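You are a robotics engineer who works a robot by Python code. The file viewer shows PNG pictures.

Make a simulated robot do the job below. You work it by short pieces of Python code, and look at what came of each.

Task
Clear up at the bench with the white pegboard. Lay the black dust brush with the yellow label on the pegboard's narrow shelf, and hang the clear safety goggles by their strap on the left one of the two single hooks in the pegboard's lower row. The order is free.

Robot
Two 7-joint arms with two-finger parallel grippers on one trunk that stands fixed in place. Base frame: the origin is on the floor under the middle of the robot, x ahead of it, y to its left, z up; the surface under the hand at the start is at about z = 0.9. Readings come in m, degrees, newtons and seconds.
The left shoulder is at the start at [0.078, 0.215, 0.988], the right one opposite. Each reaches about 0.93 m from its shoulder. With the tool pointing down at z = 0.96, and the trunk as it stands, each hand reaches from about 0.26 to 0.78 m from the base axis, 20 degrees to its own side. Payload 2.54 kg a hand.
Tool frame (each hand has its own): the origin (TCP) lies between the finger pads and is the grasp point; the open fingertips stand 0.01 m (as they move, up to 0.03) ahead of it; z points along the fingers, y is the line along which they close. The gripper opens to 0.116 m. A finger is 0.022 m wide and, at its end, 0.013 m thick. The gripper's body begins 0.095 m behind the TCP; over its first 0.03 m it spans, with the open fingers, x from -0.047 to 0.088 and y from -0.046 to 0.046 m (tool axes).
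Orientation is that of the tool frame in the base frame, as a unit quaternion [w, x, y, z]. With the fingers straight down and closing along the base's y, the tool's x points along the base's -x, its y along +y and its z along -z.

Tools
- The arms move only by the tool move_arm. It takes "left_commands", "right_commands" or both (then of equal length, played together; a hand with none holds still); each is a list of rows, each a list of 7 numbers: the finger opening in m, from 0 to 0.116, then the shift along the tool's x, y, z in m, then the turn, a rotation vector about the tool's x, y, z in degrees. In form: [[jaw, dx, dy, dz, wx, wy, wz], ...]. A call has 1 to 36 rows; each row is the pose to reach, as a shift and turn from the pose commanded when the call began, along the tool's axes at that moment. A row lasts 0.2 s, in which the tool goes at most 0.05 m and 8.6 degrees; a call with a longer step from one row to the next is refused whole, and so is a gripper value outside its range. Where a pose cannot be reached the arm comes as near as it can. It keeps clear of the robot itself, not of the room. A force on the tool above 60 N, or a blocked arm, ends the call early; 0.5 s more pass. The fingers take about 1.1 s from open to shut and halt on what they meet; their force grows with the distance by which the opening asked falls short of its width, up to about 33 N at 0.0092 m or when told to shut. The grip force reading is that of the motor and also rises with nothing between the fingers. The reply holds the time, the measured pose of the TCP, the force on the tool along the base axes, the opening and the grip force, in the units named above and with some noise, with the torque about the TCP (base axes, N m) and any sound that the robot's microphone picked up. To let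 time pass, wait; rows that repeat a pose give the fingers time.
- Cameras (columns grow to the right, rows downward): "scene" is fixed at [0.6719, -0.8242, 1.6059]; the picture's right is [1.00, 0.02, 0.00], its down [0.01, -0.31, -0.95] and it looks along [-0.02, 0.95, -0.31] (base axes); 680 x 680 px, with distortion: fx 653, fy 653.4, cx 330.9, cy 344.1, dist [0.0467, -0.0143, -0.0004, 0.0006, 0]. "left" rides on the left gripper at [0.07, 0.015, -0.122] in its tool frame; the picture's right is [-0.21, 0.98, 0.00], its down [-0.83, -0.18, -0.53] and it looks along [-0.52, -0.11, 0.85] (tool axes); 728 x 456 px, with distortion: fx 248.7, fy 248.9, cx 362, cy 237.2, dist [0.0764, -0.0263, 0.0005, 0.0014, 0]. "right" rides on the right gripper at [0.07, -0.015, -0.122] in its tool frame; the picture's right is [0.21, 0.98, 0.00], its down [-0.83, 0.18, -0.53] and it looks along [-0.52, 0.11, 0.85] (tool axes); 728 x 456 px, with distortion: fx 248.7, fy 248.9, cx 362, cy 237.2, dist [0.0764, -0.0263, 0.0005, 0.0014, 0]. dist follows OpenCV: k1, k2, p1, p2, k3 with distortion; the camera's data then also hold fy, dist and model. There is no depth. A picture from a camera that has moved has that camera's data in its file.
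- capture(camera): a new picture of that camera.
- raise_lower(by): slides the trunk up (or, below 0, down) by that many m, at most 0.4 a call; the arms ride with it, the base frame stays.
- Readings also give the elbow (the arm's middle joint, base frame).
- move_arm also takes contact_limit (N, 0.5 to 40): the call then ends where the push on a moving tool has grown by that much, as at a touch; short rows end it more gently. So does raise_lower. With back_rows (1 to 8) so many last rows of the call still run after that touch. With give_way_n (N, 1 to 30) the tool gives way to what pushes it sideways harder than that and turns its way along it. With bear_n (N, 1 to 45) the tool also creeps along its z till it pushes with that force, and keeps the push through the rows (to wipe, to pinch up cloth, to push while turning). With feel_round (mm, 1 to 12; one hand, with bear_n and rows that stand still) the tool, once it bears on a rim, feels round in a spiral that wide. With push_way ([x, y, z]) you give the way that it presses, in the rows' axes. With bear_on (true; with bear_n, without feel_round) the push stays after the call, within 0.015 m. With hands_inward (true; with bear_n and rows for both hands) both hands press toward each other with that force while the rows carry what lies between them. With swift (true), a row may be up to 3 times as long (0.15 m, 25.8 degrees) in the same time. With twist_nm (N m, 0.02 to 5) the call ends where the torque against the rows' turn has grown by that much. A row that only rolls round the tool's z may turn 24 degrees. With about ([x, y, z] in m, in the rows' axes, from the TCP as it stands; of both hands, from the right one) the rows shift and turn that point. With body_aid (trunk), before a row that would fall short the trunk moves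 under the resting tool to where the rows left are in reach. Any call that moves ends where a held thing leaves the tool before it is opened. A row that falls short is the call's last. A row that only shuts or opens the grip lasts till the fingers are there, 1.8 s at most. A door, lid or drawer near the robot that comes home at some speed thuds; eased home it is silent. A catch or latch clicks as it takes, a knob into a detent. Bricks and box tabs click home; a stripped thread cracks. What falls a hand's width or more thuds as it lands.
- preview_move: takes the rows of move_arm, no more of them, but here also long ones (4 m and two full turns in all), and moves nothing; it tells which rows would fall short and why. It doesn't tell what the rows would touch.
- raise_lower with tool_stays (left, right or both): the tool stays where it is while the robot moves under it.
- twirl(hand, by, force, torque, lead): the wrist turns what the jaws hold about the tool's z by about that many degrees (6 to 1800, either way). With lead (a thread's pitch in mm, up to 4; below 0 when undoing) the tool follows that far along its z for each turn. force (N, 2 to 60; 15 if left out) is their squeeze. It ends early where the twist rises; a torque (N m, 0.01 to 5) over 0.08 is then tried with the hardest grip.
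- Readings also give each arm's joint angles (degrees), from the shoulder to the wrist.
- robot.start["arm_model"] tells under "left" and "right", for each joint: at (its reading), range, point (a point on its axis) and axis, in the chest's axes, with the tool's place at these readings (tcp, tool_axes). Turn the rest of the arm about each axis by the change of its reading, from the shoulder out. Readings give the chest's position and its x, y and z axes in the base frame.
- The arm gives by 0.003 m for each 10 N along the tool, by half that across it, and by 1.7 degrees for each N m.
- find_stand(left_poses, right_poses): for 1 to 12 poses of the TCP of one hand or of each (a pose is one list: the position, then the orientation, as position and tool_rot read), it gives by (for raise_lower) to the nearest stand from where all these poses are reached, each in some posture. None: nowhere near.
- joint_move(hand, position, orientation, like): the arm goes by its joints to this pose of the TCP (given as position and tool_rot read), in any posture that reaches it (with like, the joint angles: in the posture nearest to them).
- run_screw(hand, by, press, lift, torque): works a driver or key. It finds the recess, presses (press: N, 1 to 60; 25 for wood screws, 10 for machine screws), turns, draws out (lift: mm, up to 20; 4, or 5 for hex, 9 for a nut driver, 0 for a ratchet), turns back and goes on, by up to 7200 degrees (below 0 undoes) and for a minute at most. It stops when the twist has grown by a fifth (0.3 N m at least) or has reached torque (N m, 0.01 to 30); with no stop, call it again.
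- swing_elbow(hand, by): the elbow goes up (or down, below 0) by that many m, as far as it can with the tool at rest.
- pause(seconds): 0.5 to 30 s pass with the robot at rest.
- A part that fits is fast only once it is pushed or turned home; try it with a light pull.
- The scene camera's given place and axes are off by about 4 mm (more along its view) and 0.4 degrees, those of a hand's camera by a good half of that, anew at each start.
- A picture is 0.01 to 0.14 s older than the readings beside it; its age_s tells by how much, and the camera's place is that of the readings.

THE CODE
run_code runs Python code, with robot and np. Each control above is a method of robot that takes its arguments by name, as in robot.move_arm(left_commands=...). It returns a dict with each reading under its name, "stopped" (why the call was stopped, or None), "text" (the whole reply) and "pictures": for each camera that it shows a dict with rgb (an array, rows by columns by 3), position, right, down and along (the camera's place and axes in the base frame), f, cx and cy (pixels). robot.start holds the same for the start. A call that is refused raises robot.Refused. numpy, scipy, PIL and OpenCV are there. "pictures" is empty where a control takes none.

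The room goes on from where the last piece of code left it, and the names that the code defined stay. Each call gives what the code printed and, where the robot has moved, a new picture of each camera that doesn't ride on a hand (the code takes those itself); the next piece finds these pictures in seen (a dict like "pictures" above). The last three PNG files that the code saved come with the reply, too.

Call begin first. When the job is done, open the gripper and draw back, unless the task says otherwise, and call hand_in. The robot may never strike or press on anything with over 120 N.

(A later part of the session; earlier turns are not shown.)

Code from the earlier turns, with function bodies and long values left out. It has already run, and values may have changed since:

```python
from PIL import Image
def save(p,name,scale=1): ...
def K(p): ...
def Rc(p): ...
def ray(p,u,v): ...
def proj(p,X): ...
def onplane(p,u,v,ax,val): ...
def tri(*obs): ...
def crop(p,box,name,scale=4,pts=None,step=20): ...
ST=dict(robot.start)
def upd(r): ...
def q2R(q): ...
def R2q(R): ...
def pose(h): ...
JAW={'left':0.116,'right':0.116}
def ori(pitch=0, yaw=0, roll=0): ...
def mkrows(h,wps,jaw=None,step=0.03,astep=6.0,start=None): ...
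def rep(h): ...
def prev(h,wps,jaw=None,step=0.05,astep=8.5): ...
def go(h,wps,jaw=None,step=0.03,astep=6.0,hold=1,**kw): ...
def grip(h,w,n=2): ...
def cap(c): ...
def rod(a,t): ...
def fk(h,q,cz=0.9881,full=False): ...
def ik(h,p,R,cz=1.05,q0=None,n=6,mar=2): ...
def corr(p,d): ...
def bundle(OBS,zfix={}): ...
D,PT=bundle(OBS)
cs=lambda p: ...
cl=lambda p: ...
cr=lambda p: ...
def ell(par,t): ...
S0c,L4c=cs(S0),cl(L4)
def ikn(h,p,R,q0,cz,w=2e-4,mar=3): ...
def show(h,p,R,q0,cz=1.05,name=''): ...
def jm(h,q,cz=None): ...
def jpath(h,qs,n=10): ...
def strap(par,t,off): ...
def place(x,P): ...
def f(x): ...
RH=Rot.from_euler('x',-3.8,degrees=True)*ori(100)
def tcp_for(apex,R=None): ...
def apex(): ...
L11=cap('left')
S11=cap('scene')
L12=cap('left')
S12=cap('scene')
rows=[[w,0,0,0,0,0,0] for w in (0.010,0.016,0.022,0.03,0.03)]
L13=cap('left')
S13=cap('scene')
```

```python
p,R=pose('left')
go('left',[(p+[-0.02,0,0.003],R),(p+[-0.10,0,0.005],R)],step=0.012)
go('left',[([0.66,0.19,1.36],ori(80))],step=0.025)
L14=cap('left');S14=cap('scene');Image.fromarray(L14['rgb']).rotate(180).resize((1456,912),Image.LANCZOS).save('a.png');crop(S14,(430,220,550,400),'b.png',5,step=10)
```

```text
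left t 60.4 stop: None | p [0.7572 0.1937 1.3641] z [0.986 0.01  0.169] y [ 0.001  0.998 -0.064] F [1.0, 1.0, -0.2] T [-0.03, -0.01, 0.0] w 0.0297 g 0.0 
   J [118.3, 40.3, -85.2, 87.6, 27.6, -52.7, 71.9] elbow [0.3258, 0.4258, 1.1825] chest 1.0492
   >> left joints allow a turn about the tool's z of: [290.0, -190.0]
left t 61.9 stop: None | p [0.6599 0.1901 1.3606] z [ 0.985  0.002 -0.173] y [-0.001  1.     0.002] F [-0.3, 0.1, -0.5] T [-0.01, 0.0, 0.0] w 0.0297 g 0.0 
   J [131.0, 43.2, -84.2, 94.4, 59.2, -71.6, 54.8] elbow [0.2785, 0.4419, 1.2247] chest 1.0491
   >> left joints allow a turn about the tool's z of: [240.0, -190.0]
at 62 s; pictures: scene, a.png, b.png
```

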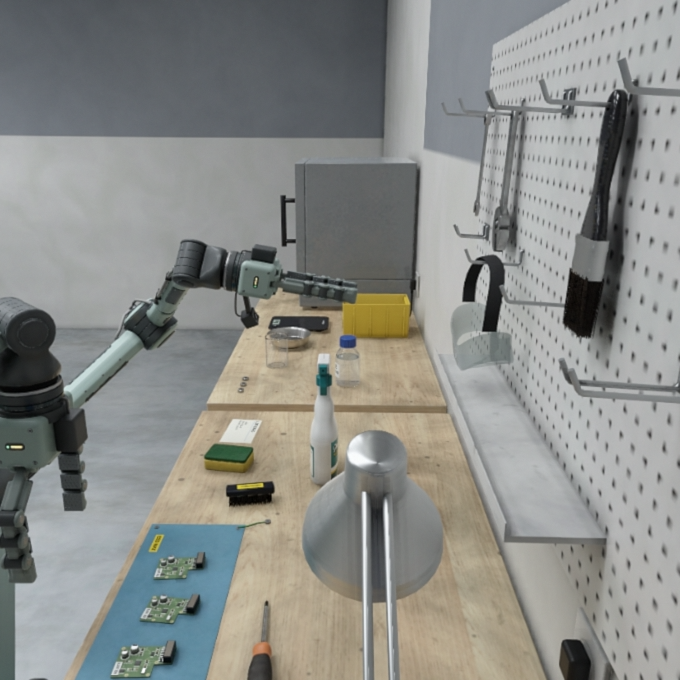

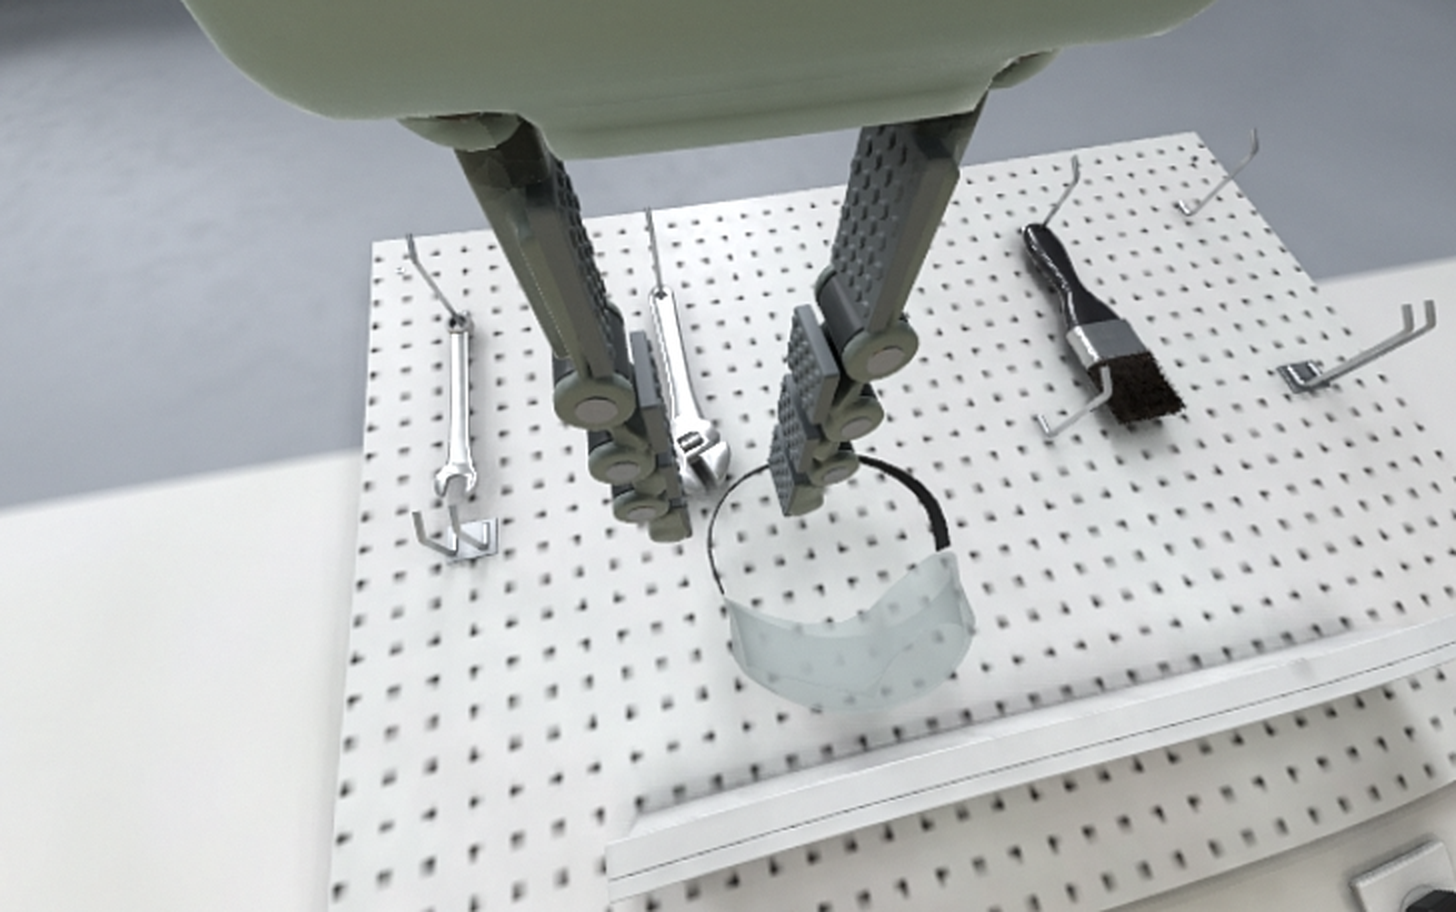

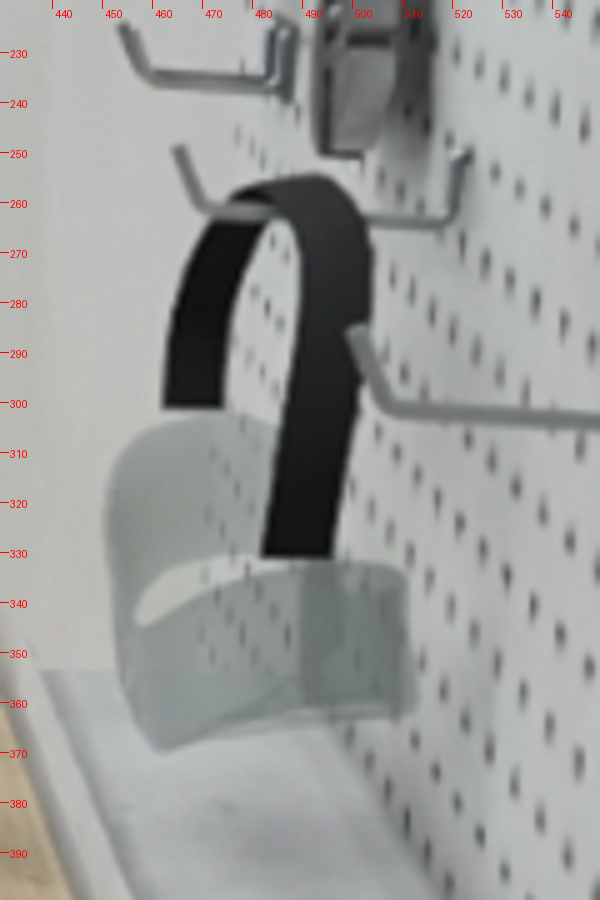

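```python
for pit in (58,62,65,68):
    print(pit,end=' ');prev('left',[([0.76,0.13,1.29],ori(pit,-5)),([0.868,0.12,1.285],ori(pit,-5)),([0.868,0.12,1.25],ori(pit,-5))])
q=show('right',[0.488,0.31,0.93],ori(66,100.4,180),[100,30,-90,75,-35,35,60],name='pick')
q=show('right',[0.50,0.22,1.10],ori(66,90,180),q,name='lift')
q=show('right',[0.62,0.05,1.28],ori(66,40,180),q,name='mid')
q=show('right',[0.76,-0.08,1.29],ori(66,8,180),q,name='pre')
q=show('right',[0.868,-0.08,1.255],ori(66,5,180),q,name='place')
q=show('left',[0.36,0.44,1.25],ori(45,-10),ST['left_joint angles'],name='park')
prev('left',[([0.5,0.28,1.33],ori(65,-5)),([0.36,0.44,1.25],ori(45,-10))])
```

```text
58 7 rows: left hand would fall short: row 6 (row 6: the arm is stretched; short by 0.006 m and 0.0 degrees; another posture of the arm reaches the last pose; with body_aid the robot looks for a place from which the rows are in reach)
62 7 rows: every row is in reach
65 7 rows: every row is in reach
68 7 rows: every row is in reach
pick 0.0 [ 81.   5. -83.  82. -62.  38. -43.] elbow [ 0.424 -0.225  0.998]
lift 0.0 [100.  19. -79.  94. -61.  39. -20.] elbow [ 0.409 -0.312  1.113]
mid 0.0 [128.  30. -86.  90. -88.  53.  34.] elbow [ 0.324 -0.373  1.244]
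pre 0.0 [ 130.   24.  -97.   70. -103.   60.   46.] elbow [ 0.332 -0.34   1.257]
place 0.0 [ 120.   10.  -97.   41. -101.   53.   34.] elbow [ 0.38  -0.256  1.222]
park 0.0026 [ 167.   84.  -95.  103.  107. -112.   17.] elbow [0.092 0.561 1.103]
9 rows: every row is in reach
at 62 s; pictures: scene
```

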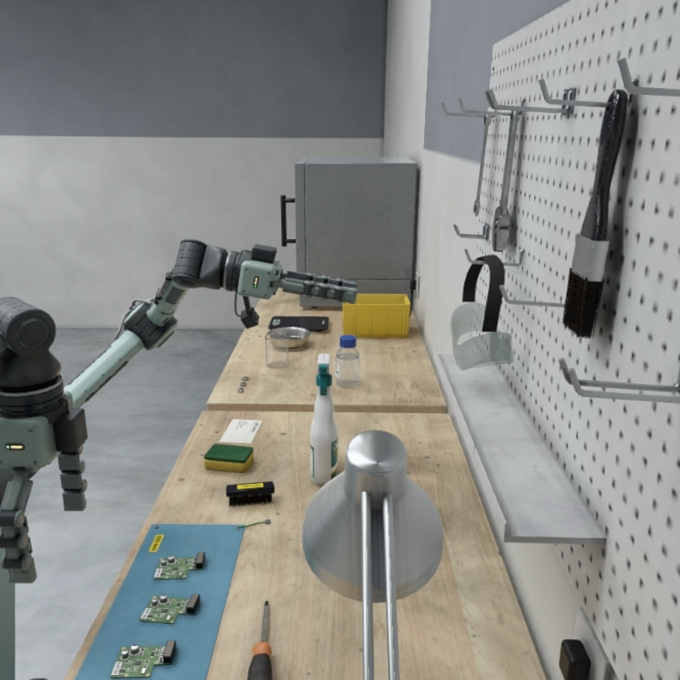

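```python
go('left',[([0.55,0.30,1.38],ori(78,-5)),([0.45,0.46,1.38],ori(72,-10))],step=0.035)
rep('right')
qm=[9,105,62,94,-21,49,-124]
q=np.array(ST['right_joint angles'])
for t in (0,.33,.66,1): print(fk('right',q+(qm-q)*t,1.05)[0].round(3))
jm('right',qm)
```

```text
left t 64.6 stop: None | p [0.4492 0.4581 1.3778] z [ 0.935 -0.172 -0.309] y [ 0.179  0.984 -0.006] F [0.4, 0.1, 0.2] T [0.01, -0.01, 0.02] w 0.0297 g 0.0 
   J [141.5, 77.4, -68.7, 90.6, 95.3, -89.4, 9.5] elbow [0.1316, 0.5535, 1.1293] chest 1.0505
   >> left joints allow a turn about the tool's z of: [180.0, -160.0]
right t 64.6 stop: None | p [ 0.356  -0.2151  1.185 ] z [ 0.002  0.    -1.   ] y [-0.002  1.    -0.   ] F [0.1, -0.3, -0.1] T [0.0, 0.03, -0.03] w 0.1162 g 0.1 
   J [-6.2, 137.8, 48.5, 102.6, -32.8, 104.8, -134.5] elbow [0.1218, -0.4405, 1.3173] chest 1.0505
   >> left joints allow a turn about the tool's z of: [180.0, -160.0]
[ 0.356 -0.216  1.185]
[ 0.377 -0.18   1.269]
[ 0.361 -0.19   1.399]
[ 0.297 -0.273  1.534]
right t 68.9 stop: None | p [ 0.2969 -0.2724  1.5339] z [0.482 0.83  0.282] y [-0.476 -0.022  0.879] F [0.2, -1.1, 0.8] T [0.0, 0.01, -0.02] w 0.1162 g 0.0 
   J [41.3, 143.8, -9.3, 93.8, -128.5, -61.3, 5.0] elbow [-0.0923, -0.4221, 1.2722] chest 1.0478
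at 69 s; pictures: scene
```

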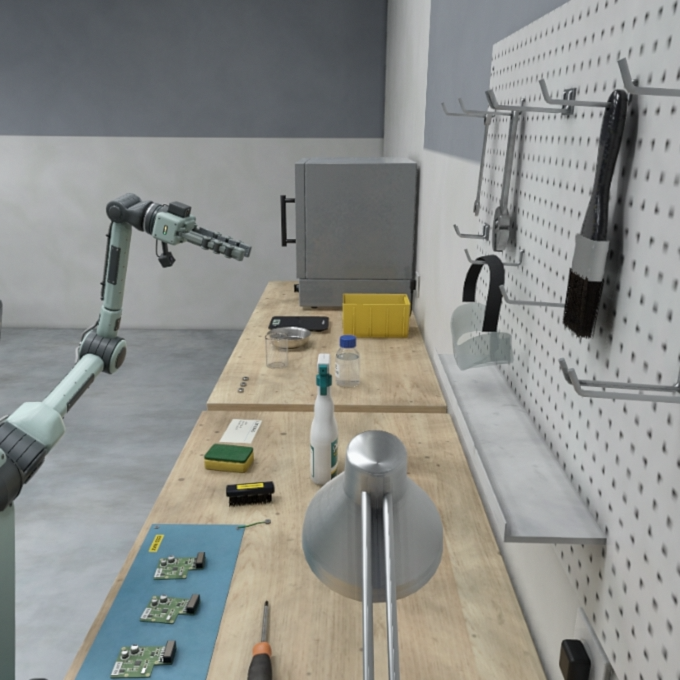

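```python
cz=ST['chest position'][2]
q=np.array(ST['right_joint angles'])
qs=[[41,110,15,94,-128,-45,5],[41,70,20,94,-128,-45,5]]
qq=q
for qn in qs+[[110,55,-55,98,-110,-45,5],[110,55,-55,98,-110,50,5]]:
    for t in (.5,1):
        p,M,P=fk('right',qq+(np.array(qn)-qq)*t,cz,True);print(p.round(2),'wrist',P[5].round(2),'elbow',P[3].round(2),'z',M[:,2].round(2))
    qq=np.array(qn)
w=jpath('right',qs,10);prev('right',w)
```

```text
[ 0.27 -0.29  1.57] wrist [ 0.2  -0.48  1.45] elbow [-0.05 -0.49  1.22] z [0.27 0.82 0.5 ]
[ 0.22 -0.34  1.6 ] wrist [ 0.21 -0.51  1.43] elbow [ 0.01 -0.54  1.15] z [0.05 0.7  0.71]
[ 0.24 -0.45  1.56] wrist [ 0.27 -0.56  1.36] elbow [ 0.09 -0.57  1.06] z [-0.12  0.48  0.87]
[ 0.28 -0.54  1.49] wrist [ 0.34 -0.58  1.27] elbow [ 0.17 -0.55  0.97] z [-0.24  0.2   0.95]
[ 0.33 -0.42  1.54] wrist [ 0.41 -0.46  1.32] elbow [ 0.24 -0.52  1.02] z [-0.31  0.19  0.93]
[ 0.32 -0.22  1.59] wrist [ 0.41 -0.31  1.39] elbow [ 0.28 -0.49  1.13] z [-0.37  0.37  0.85]
[ 0.5  -0.17  1.55] wrist [ 0.41 -0.31  1.39] elbow [ 0.28 -0.49  1.13] z [0.39 0.58 0.71]
[ 0.62 -0.21  1.41] wrist [ 0.41 -0.31  1.39] elbow [ 0.28 -0.49  1.13] z [0.9  0.41 0.11]
20 rows: every row is in reach
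at 69 s; pictures: scene
```

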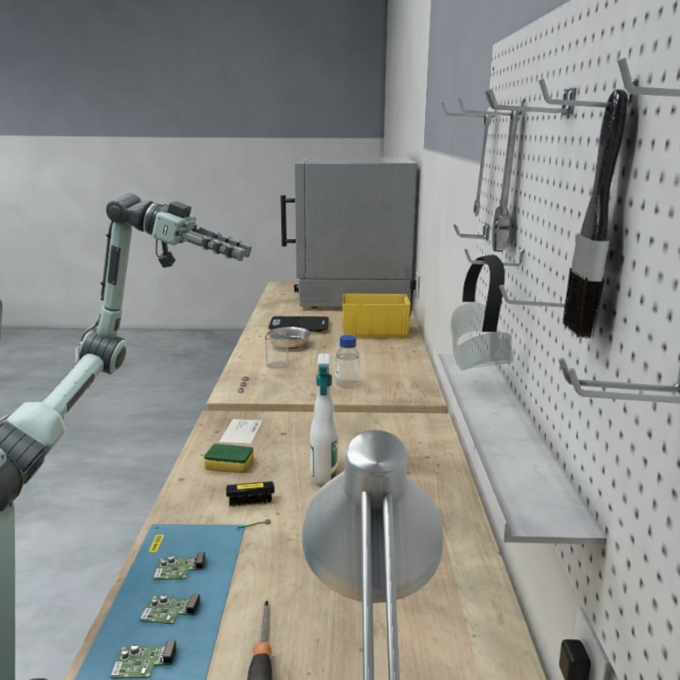

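```python
go('right',w,step=0.045,astep=8)
```

```text
right t 73.5 stop: None | p [ 0.2777 -0.5387  1.4911] z [-0.234  0.201  0.951] y [-0.237 -0.961  0.145] F [-0.3, -0.7, -0.7] T [0.01, 0.0, 0.0] w 0.1162 g 0.1 
   J [61.3, 98.9, -29.1, 93.7, -94.5, -72.3, -6.8] elbow [0.0451, -0.5644, 1.0852] chest 1.0482
   >> right joints allow a turn about the tool's z of: [170.0, -160.0]
at 73 s; pictures: scene
```

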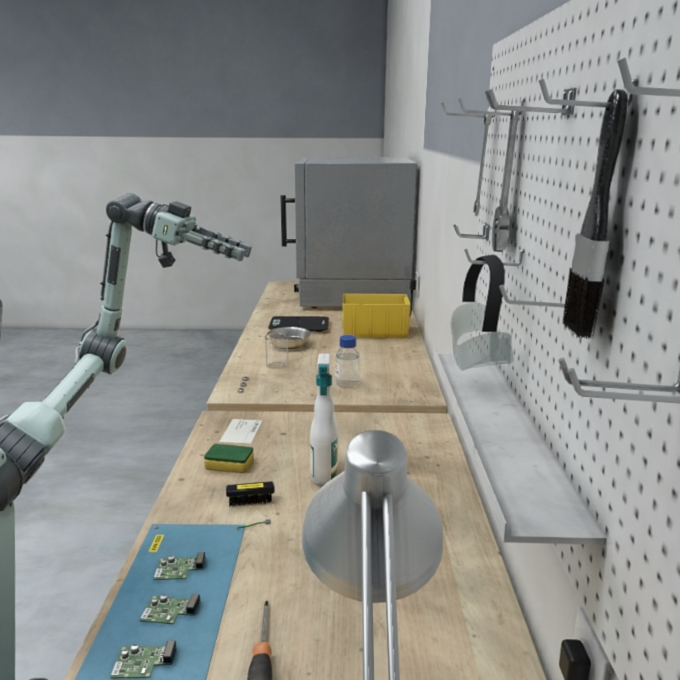

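```python
upd(robot.swing_elbow(hand='right',by=-0.09));rep('right')
```

```text
right t 76.8 stop: None | p [ 0.2807 -0.5403  1.4919] z [-0.233  0.197  0.952] y [-0.234 -0.962  0.141] F [-0.6, 0.2, -2.4] T [0.01, 0.04, -0.02] w 0.1162 g 0.6 
   J [140.0, 93.4, -98.3, 93.3, -103.5, -62.6, -5.1] elbow [0.0804, -0.5635, 1.0421] chest 1.0442
   >> right hand out of reach, approached as far as the arm can: row 1
at 77 s; pictures: scene
```

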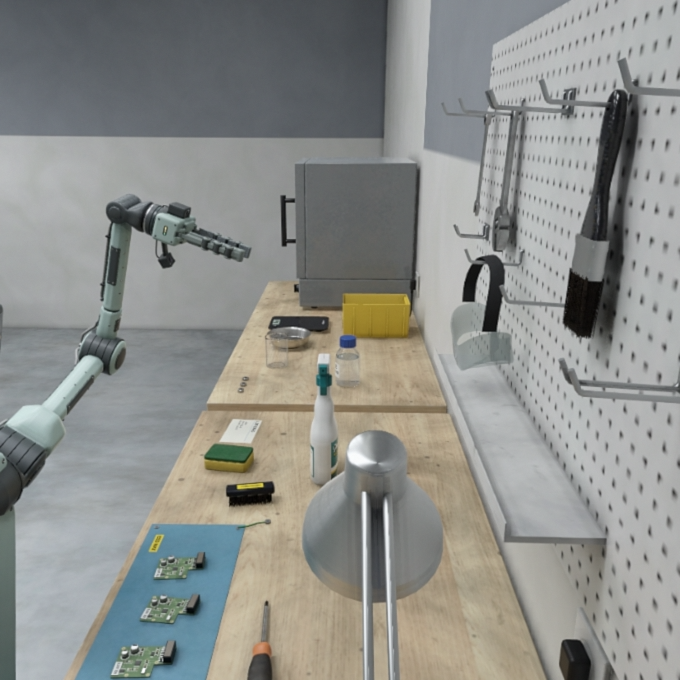

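```python
cz=ST['chest position'][2]
qq=np.array(ST['right_joint angles']);qs=[[138,70,-92,95,-103,-58,-5],[130,45,-80,98,-100,-40,-5]]
for qn in qs+[[130,45,-80,98,-90,40,10]]:
    for t in (.5,1):
        p,M,P=fk('right',qq+(np.array(qn)-qq)*t,cz,True);print(p.round(2),'wrist',P[5].round(2),'elbow',P[3].round(2),'z',M[:,2].round(2))
    qq=np.array(qn)
w=jpath('right',qs,10);r=prev('right',w)
if 'every row' in r['text']: go('right',w,step=0.045,astep=8)
```

```text
[ 0.31 -0.43  1.54] wrist [ 0.37 -0.51  1.33] elbow [ 0.13 -0.56  1.1 ] z [-0.27  0.31  0.91]
[ 0.32 -0.32  1.58] wrist [ 0.39 -0.41  1.37] elbow [ 0.17 -0.54  1.15] z [-0.31  0.41  0.86]
[ 0.34 -0.18  1.59] wrist [ 0.41 -0.3   1.4 ] elbow [ 0.22 -0.5   1.19] z [-0.28  0.5   0.82]
[ 0.34 -0.05  1.58] wrist [ 0.4  -0.19  1.4 ] elbow [ 0.28 -0.45  1.21] z [-0.26  0.59  0.76]
[ 0.48 -0.01  1.52] wrist [ 0.4  -0.19  1.4 ] elbow [ 0.28 -0.45  1.21] z [0.34 0.79 0.51]
[ 0.58 -0.03  1.39] wrist [ 0.4  -0.19  1.4 ] elbow [ 0.28 -0.45  1.21] z [ 0.73  0.68 -0.04]
20 rows: every row is in reach
right t 81.4 stop: None | p [ 0.3399 -0.0516  1.5763] z [-0.272  0.594  0.758] y [ 0.385 -0.655  0.651] F [0.2, 0.0, -0.1] T [-0.04, 0.0, -0.02] w 0.1162 g 0.0 
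   J [141.0, 45.7, -95.3, 99.1, -92.3, -48.6, -6.9] elbow [0.2419, -0.4501, 1.2509] chest 1.0488
   >> right joints allow a turn about the tool's z of: [180.0, -160.0]
at 81 s; pictures: scene
```

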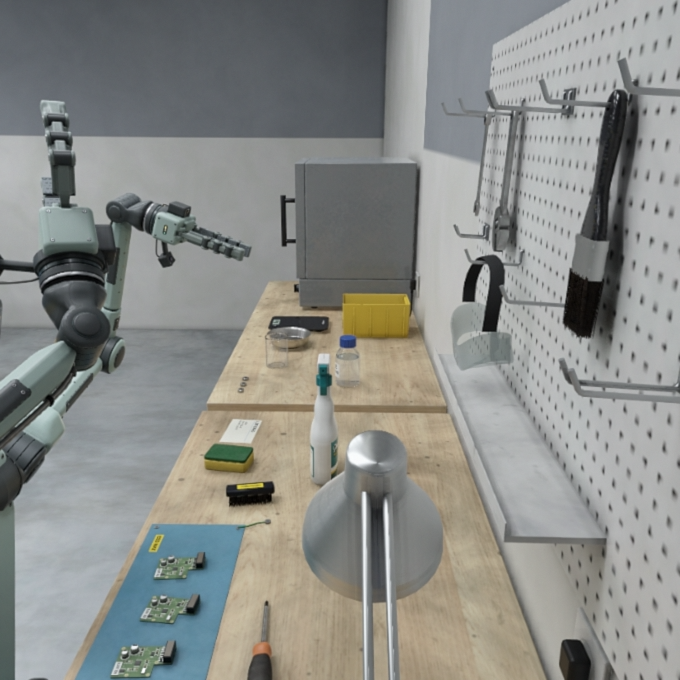

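```python
cz=ST['chest position'][2]
qq=np.array(ST['right_joint angles']);qn=qq.copy();qn[5]=42;qn[6]=10
p,M,P=fk('right',qn,cz,True);print(p,M)
w=jpath('right',[qn],16);r=prev('right',w)
if 'every row' in r['text']: go('right',w,step=0.045,astep=8)
```

```text
[ 0.5994 -0.0663  1.3661] [[-0.1732  0.5245  0.8336]
 [ 0.4887 -0.689   0.5351]
 [ 0.8551  0.5001 -0.137 ]]
16 rows: every row is in reach
right t 85.0 stop: None | p [ 0.5961 -0.0645  1.3675] z [ 0.834  0.535 -0.135] y [ 0.524 -0.692  0.496] F [-0.1, -0.1, 0.6] T [0.03, 0.01, -0.02] w 0.1162 g 0.1 
   J [153.6, 43.7, -111.7, 99.3, -84.2, 33.1, 9.9] elbow [0.2051, -0.4431, 1.2845] chest 1.0484
   >> right joints allow a turn about the tool's z of: [170.0, -180.0]
at 85 s; pictures: scene
```

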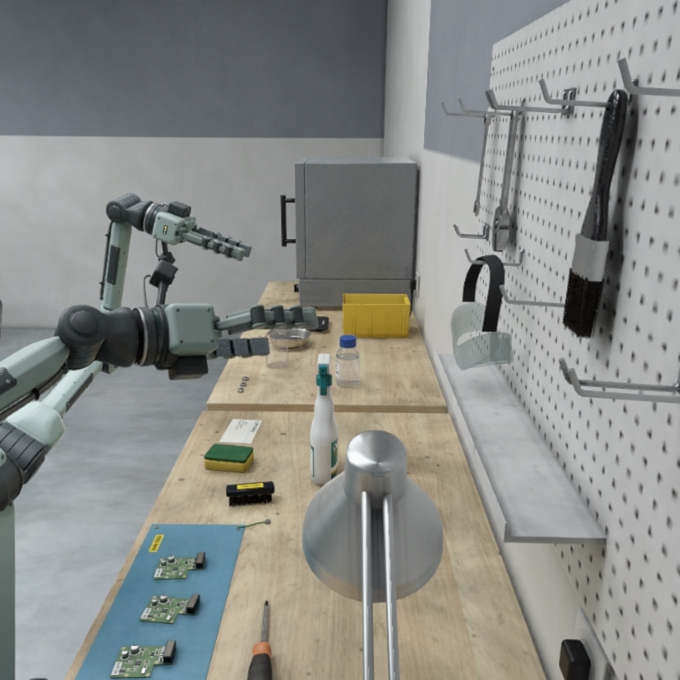

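```python
PIT=64
RB=ori(PIT,100.4,180)
path=[([0.56,0.05,1.25],ori(PIT,55,180)),([0.505,0.22,1.04],RB),([0.488,0.31,0.93],RB),([0.50,0.22,1.10],ori(PIT,90,180)),([0.62,0.03,1.29],ori(PIT,35,180)),([0.76,-0.09,1.29],ori(PIT,5,180)),([0.868,-0.09,1.285],ori(PIT,3,180)),([0.868,-0.09,1.25],ori(PIT,3,180))]
p0,R0_=pose('right')
rows=[[0.116]+[float(x) for x in R0_.inv().apply(np.array(p)-p0)]+[float(x) for x in np.degrees((R0_.inv()*R).as_rotvec())] for p,R in path]
print(robot.preview_move(right_commands=rows)['text'])
go('right',path[:2],step=0.03)
R1=cap('right');S15=cap('scene');save(R1,'a.png',2)
```

```text
every row is in reach
right t 89.1 stop: None | p [0.505  0.2161 1.0369] z [-0.159  0.883 -0.442] y [ 0.985  0.175 -0.004] F [0.8, 0.8, -0.9] T [0.01, 0.04, 0.0] w 0.1162 g 0.1 
   J [97.0, 17.7, -84.2, 88.0, -45.0, 44.7, -43.3] elbow [0.4118, -0.3031, 1.0915] chest 1.0474
   >> right joints allow a turn about the tool's z of: [280.0, -140.0]
at 89 s; pictures: scene, a.png
```

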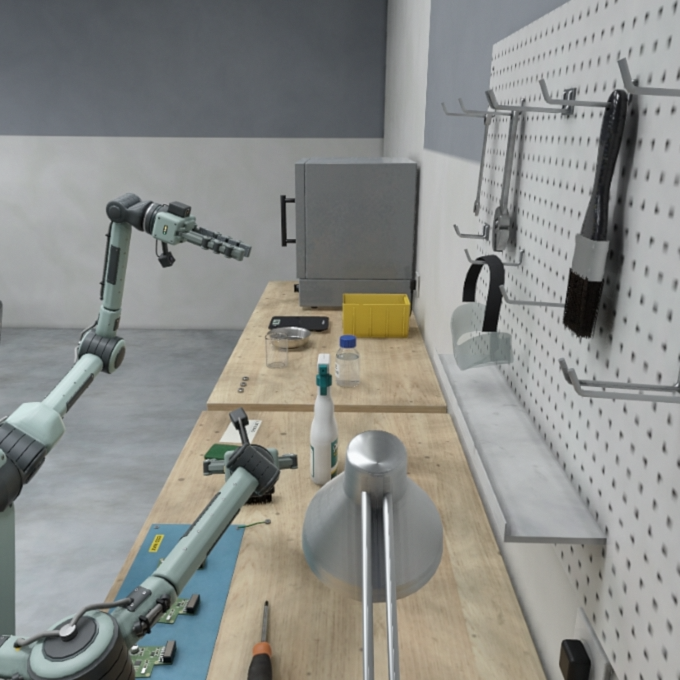

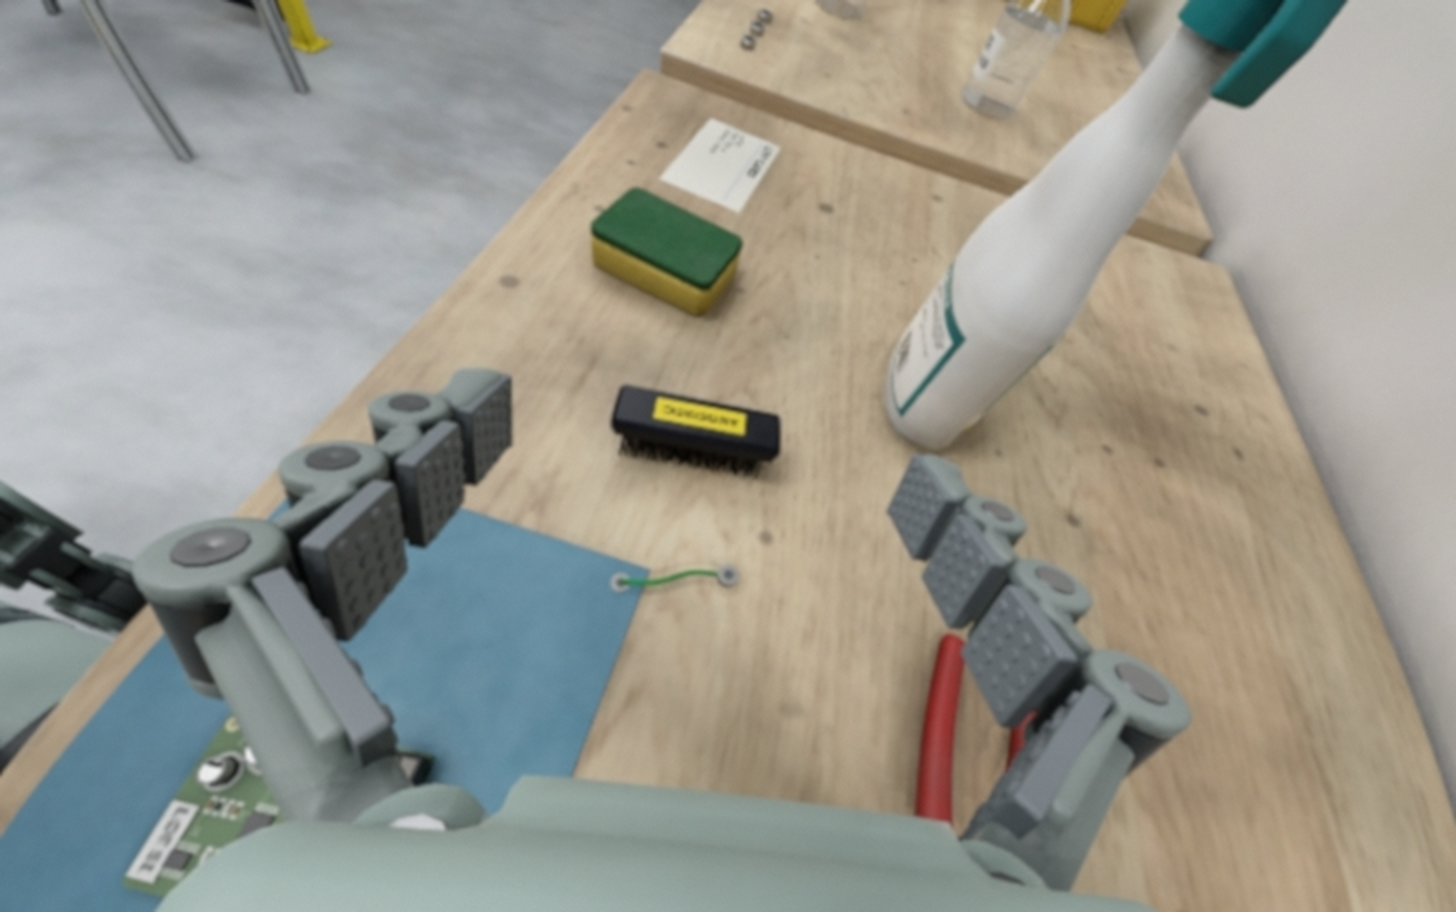

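```python
zb=RB.apply([0,0,1])
C=np.array([0.4884,0.3098,0.928])
go('right',[(C-0.055*zb+[0,0,0.012],RB)],step=0.015,hold=2)
R2=cap('right');R2c=cr(R2)
lab=[PT[k] for k in('lab1','lab2','lab3','lab4')]
crop(R2,(220,130,500,300),'a.png',5,pts=proj(R2c,lab+[PT['stud']]))
crop(R1,(290,180,410,250),'b.png',8,step=10,pts=proj(cr(R1),lab))
```

```text
right t 90.7 stop: None | p [0.4973 0.2632 0.9649] z [-0.173  0.884 -0.435] y [ 0.982  0.19  -0.004] F [0.3, 0.5, 0.5] T [0.02, 0.0, -0.02] w 0.1162 g 0.0 
   J [90.4, 11.5, -87.4, 85.5, -49.0, 38.7, -46.2] elbow [0.4266, -0.263, 1.0508] chest 1.0474
   >> right joints allow a turn about the tool's z of: [290.0, -130.0]
at 91 s; pictures: scene, a.png, b.png
```

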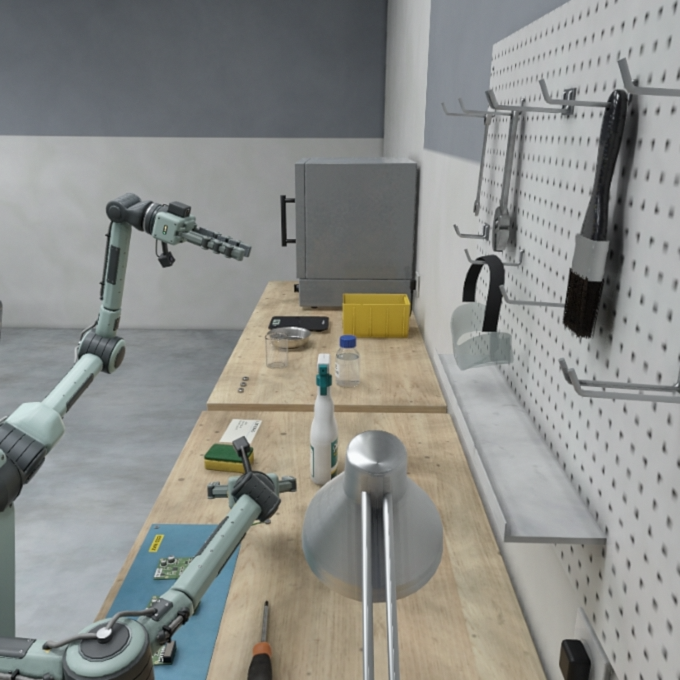

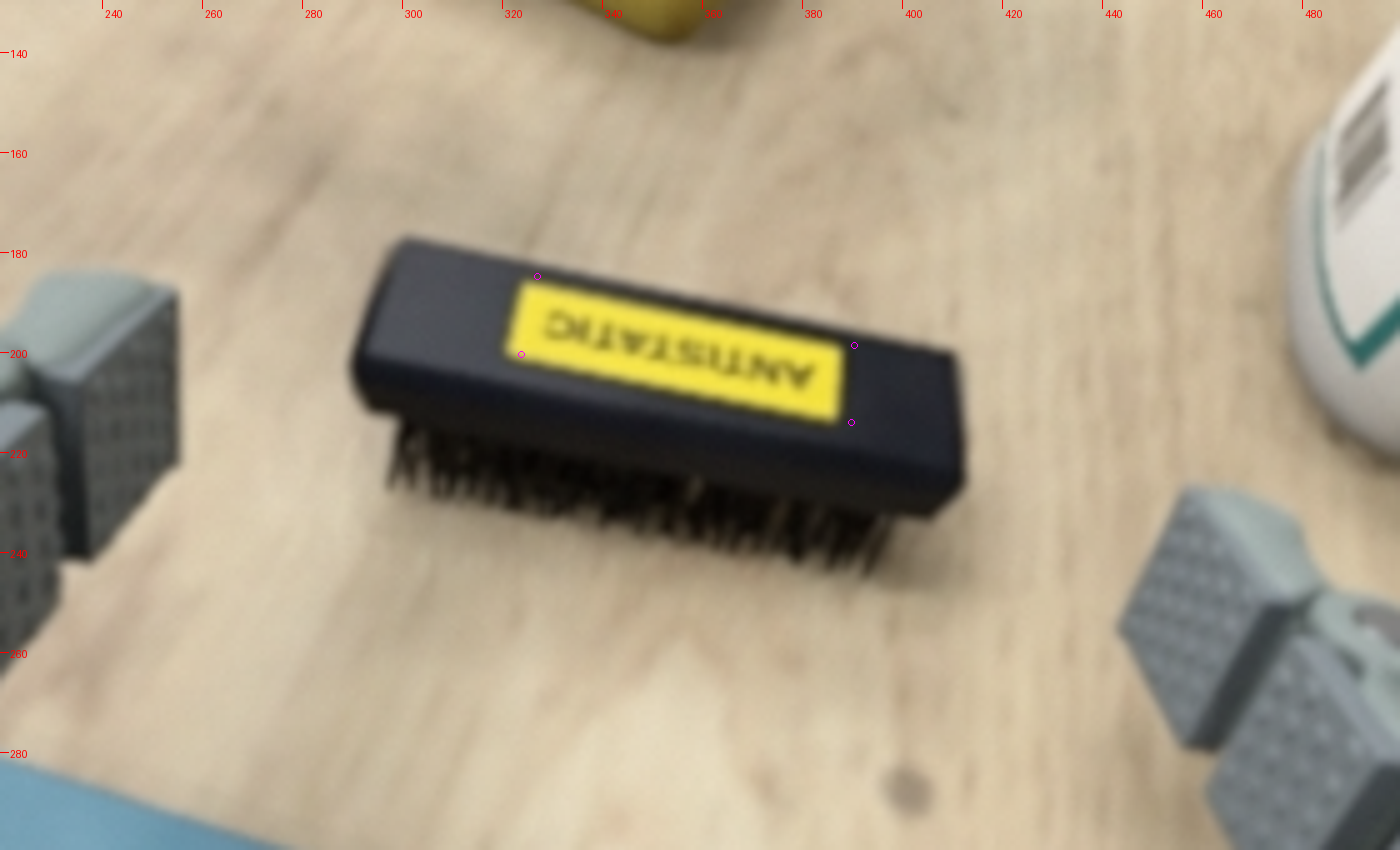

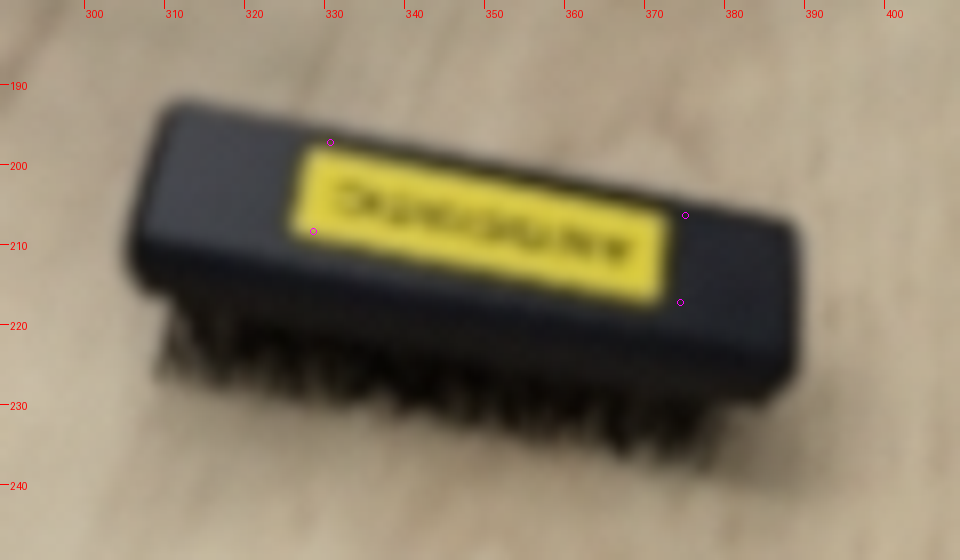

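```python
p,R=pose('right')
def totool(cam,u,v,ax,val):
    o,d=ray(cam,u,v);o=R.inv().apply(o-p);d=R.inv().apply(d);return o+d*(val-o[ax])/d[ax]
print(totool(R2c,255.3,187,0,0.011),totool(R2c,456.5,227,0,0.011),totool(R2c,236,206,0,0.011),totool(R2c,474,251,0,0.011))
cn=np.array([onplane(R2c,u,v,2,0.935) for u,v in((320.3,200.5),(324,185.3),(388.3,198.7),(387.3,214))]);print(cn,cn.mean(0))
e=np.array([onplane(R2c,u,v,2,0.930) for u,v in((289.5,203),(412.5,226))]);print(e,np.linalg.norm(e[1]-e[0]),np.degrees(np.arctan2(*(e[1]-e[0])[[1,0]])))
print('block bottom',tri((R2c,406,233),(S0c,272.5,492.7)),tri((R2c,293,211.5),(S0c,227,496)))
```

```text
[ 0.011  -0.059   0.0046] [0.011  0.0559 0.004 ] [ 0.011  -0.0592 -0.0191] [ 0.011   0.0569 -0.0198]
[[0.4623 0.2965 0.935 ]
 [0.4595 0.3117 0.935 ]
 [0.5105 0.3211 0.935 ]
 [0.5132 0.3059 0.935 ]] [0.4864 0.3088 0.935 ]
[[0.4416 0.2885 0.93  ]
 [0.5355 0.307  0.93  ]] 0.09565540945957589 11.20413522170896
block bottom (array([0.5334, 0.3042, 0.9226]), array([0.0002, 0.0002])) (array([0.4466, 0.2846, 0.9264]), array([0.0007, 0.0007]))
at 91 s; pictures: none, as the robot has not moved
```

```python
RB=ori(PIT,100.7,180);zb=RB.apply([0,0,1])
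C=np.array([0.488,0.309,0.928])
go('right',[(C-0.03*zb+[0,0,0.003],RB),(C-0.004*zb,RB)],step=0.008,contact_limit=4)
R3=cap('right');save(R3,'a.png',2)
```

```text
right t 93.4 stop: None | p [0.4889 0.3035 0.9291] z [-0.158  0.884 -0.44 ] y [0.984 0.178 0.005] F [0.5, -0.6, 0.3] T [0.01, 0.01, 0.01] w 0.1162 g 0.0 
   J [89.2, 5.6, -91.2, 82.2, -49.9, 33.5, -46.8] elbow [0.4272, -0.2276, 1.04] chest 1.0464
   >> right joints allow a turn about the tool's z of: [290.0, -130.0]
at 93 s; pictures: scene, a.png
```

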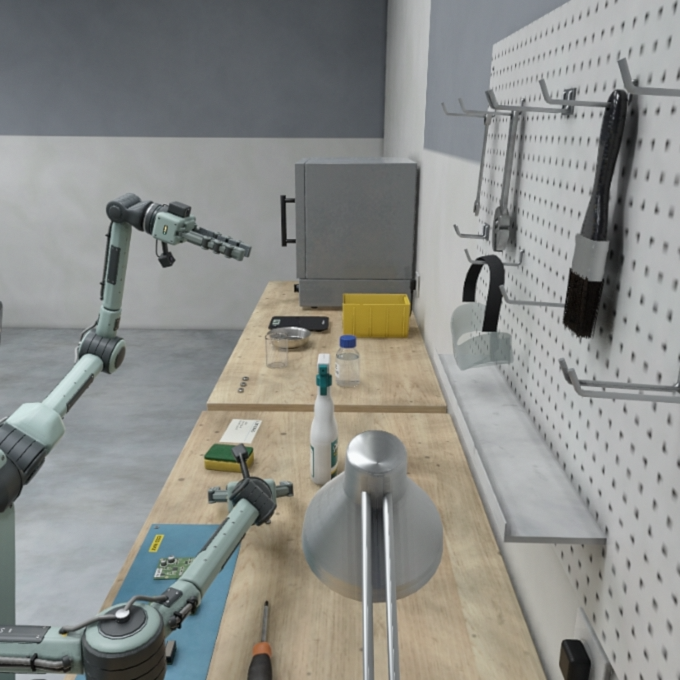

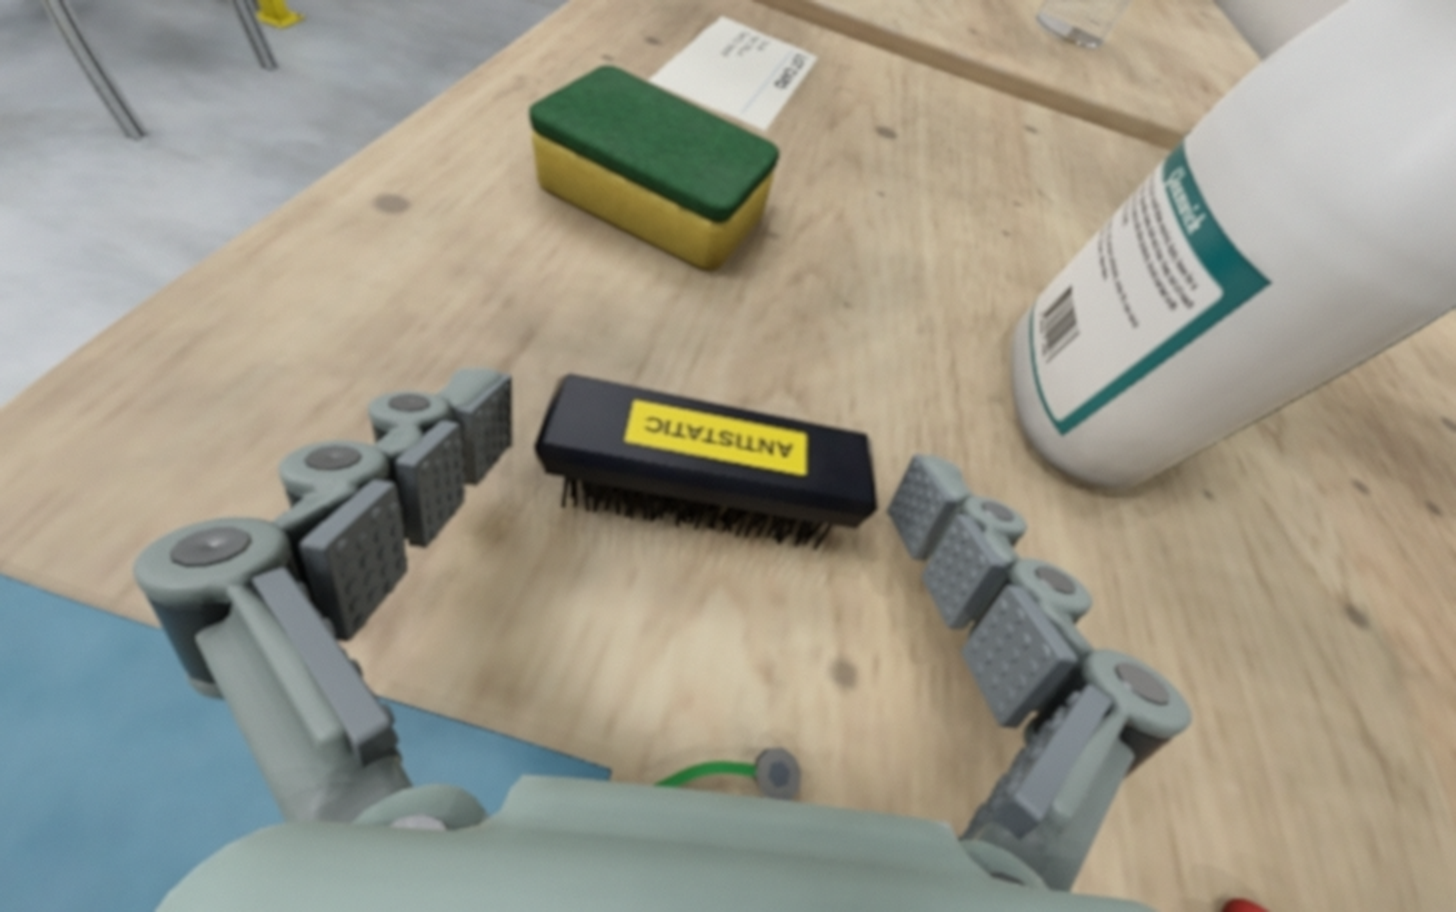

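```python
go('right',[([0.4885,0.308,0.9295],RB)],jaw=0.104,hold=2)
rows=[[w,0,0,0,0,0,0] for w in (0.098,0.092,0.086,0.086)]
JAW['right']=0.086;upd(robot.move_arm(right_commands=rows));rep('right')
R4=cap('right');crop(R4,(180,130,540,330),'a.png',4)
```

```text
right t 94.3 stop: None | p [0.4895 0.3089 0.9294] z [-0.173  0.878 -0.446] y [ 0.982  0.19  -0.007] F [0.2, 0.9, 0.2] T [-0.02, 0.03, -0.01] w 0.1042 g 0.4 
   J [89.2, 4.6, -90.9, 80.7, -49.4, 34.8, -47.0] elbow [0.43, -0.2233, 1.0386] chest 1.0464
   >> right joints allow a turn about the tool's z of: [290.0, -130.0]
right t 95.5 stop: None | p [0.4886 0.3087 0.9304] z [-0.171  0.883 -0.437] y [ 0.982  0.188 -0.003] F [-0.1, 0.4, 0.3] T [0.01, 0.0, 0.03] w 0.0948 g 30.4 
   J [88.9, 4.7, -90.7, 80.9, -49.4, 34.5, -47.4] elbow [0.4282, -0.2236, 1.0359] chest 1.0464
   >> right joints allow a turn about the tool's z of: [290.0, -130.0]
at 96 s; pictures: scene, a.png
```

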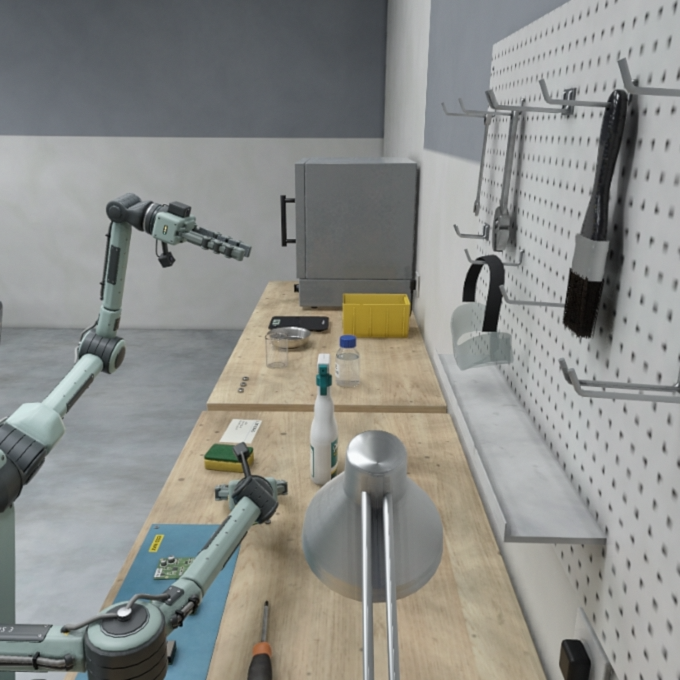

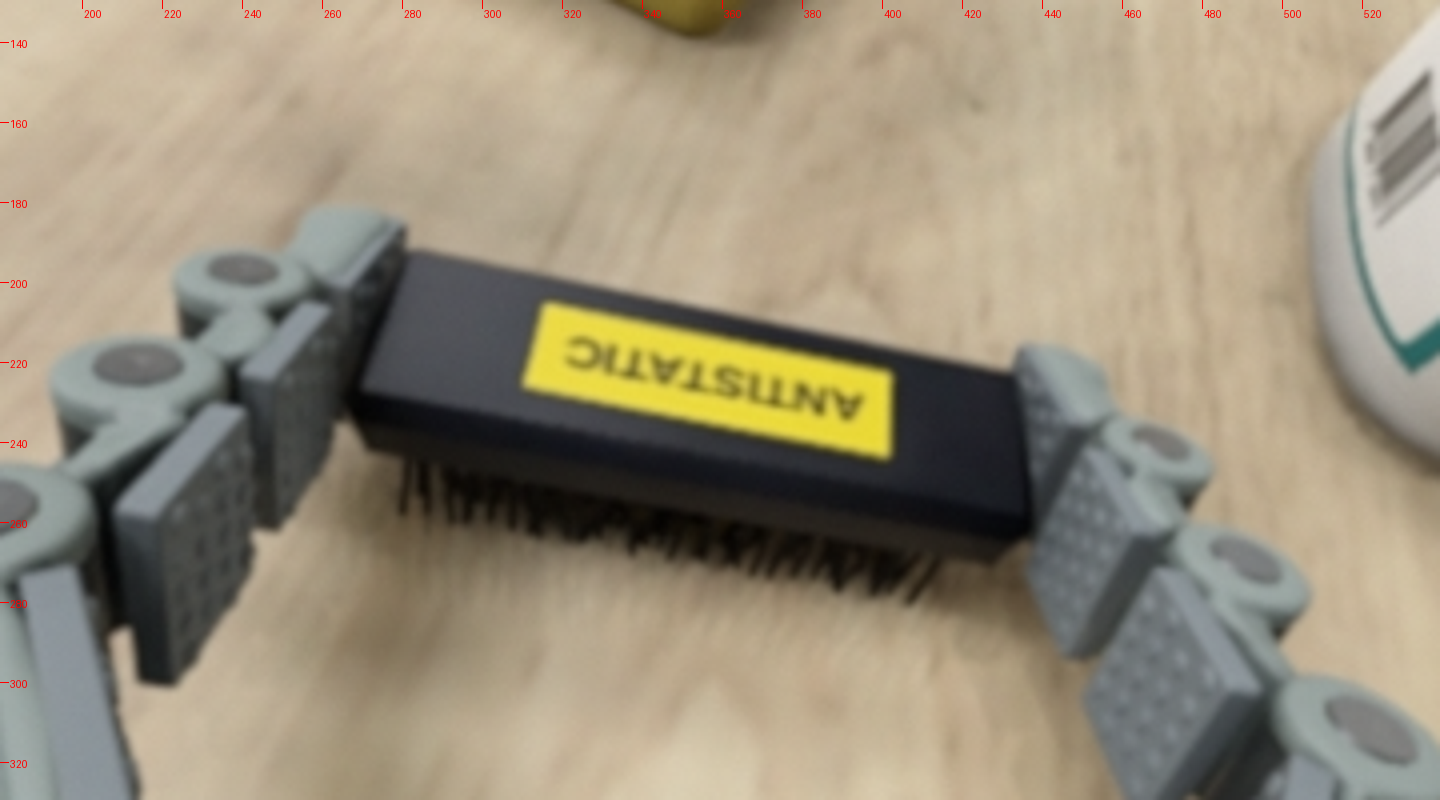

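```python
go('right',[([0.489,0.30,0.97],RB),([0.50,0.21,1.10],ori(PIT,90,180))],step=0.02,hold=2)
R5=cap('right');save(R5,'a.png',1.6)
```

```text
right t 98.3 stop: stopped in row 12 (right hand): the held thing left the tool; the commanded pose is now the measured one | p [0.4994 0.2181 1.0894] z [-0.007  0.899 -0.438] y [1.    0.011 0.007] F [0.8, 0.2, 0.4] T [-0.01, 0.0, -0.02] w 0.0858 g 0.1 
   J [107.9, 19.9, -88.6, 94.2, -48.8, 35.2, -26.8] elbow [0.3986, -0.3163, 1.1489] chest 1.0464
   >> right joints allow a turn about the tool's z of: [280.0, -160.0] | heard: thud | stopped in row 12 (right hand): the held thing left the tool; the commanded pose is now the measured one
at 98 s; pictures: scene, a.png
```

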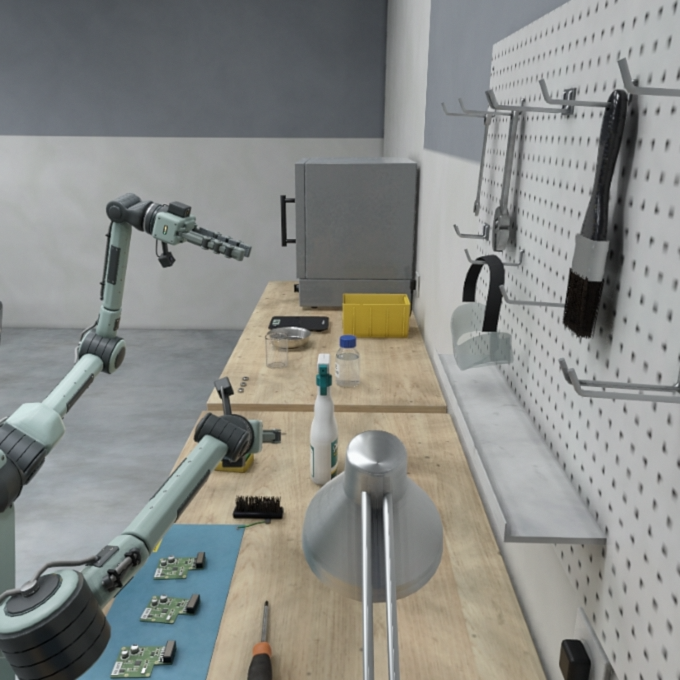

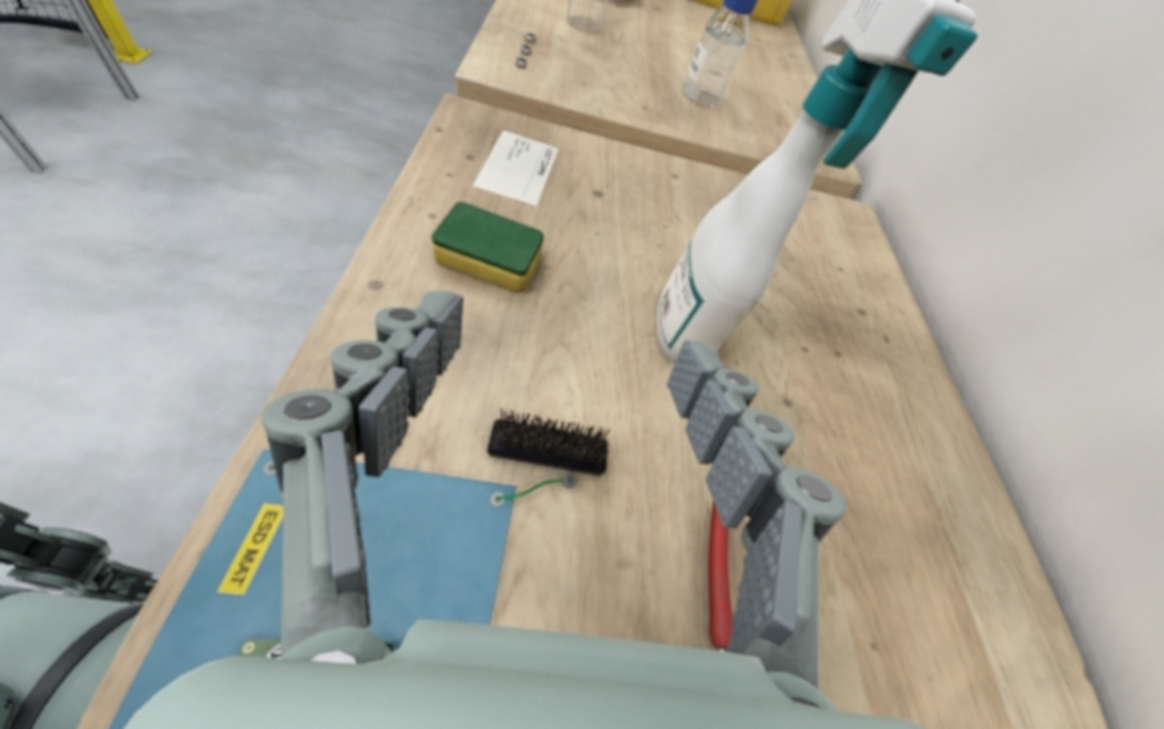

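```python
crop(R4,(230,170,310,270),'a.png',10,step=10)
crop(R4,(400,200,490,300),'b.png',10,step=10)
S16=cap('scene');crop(S16,(220,480,300,535),'c.png',12,step=10)
```

```text
at 98 s; pictures: a.png, b.png, c.png
```

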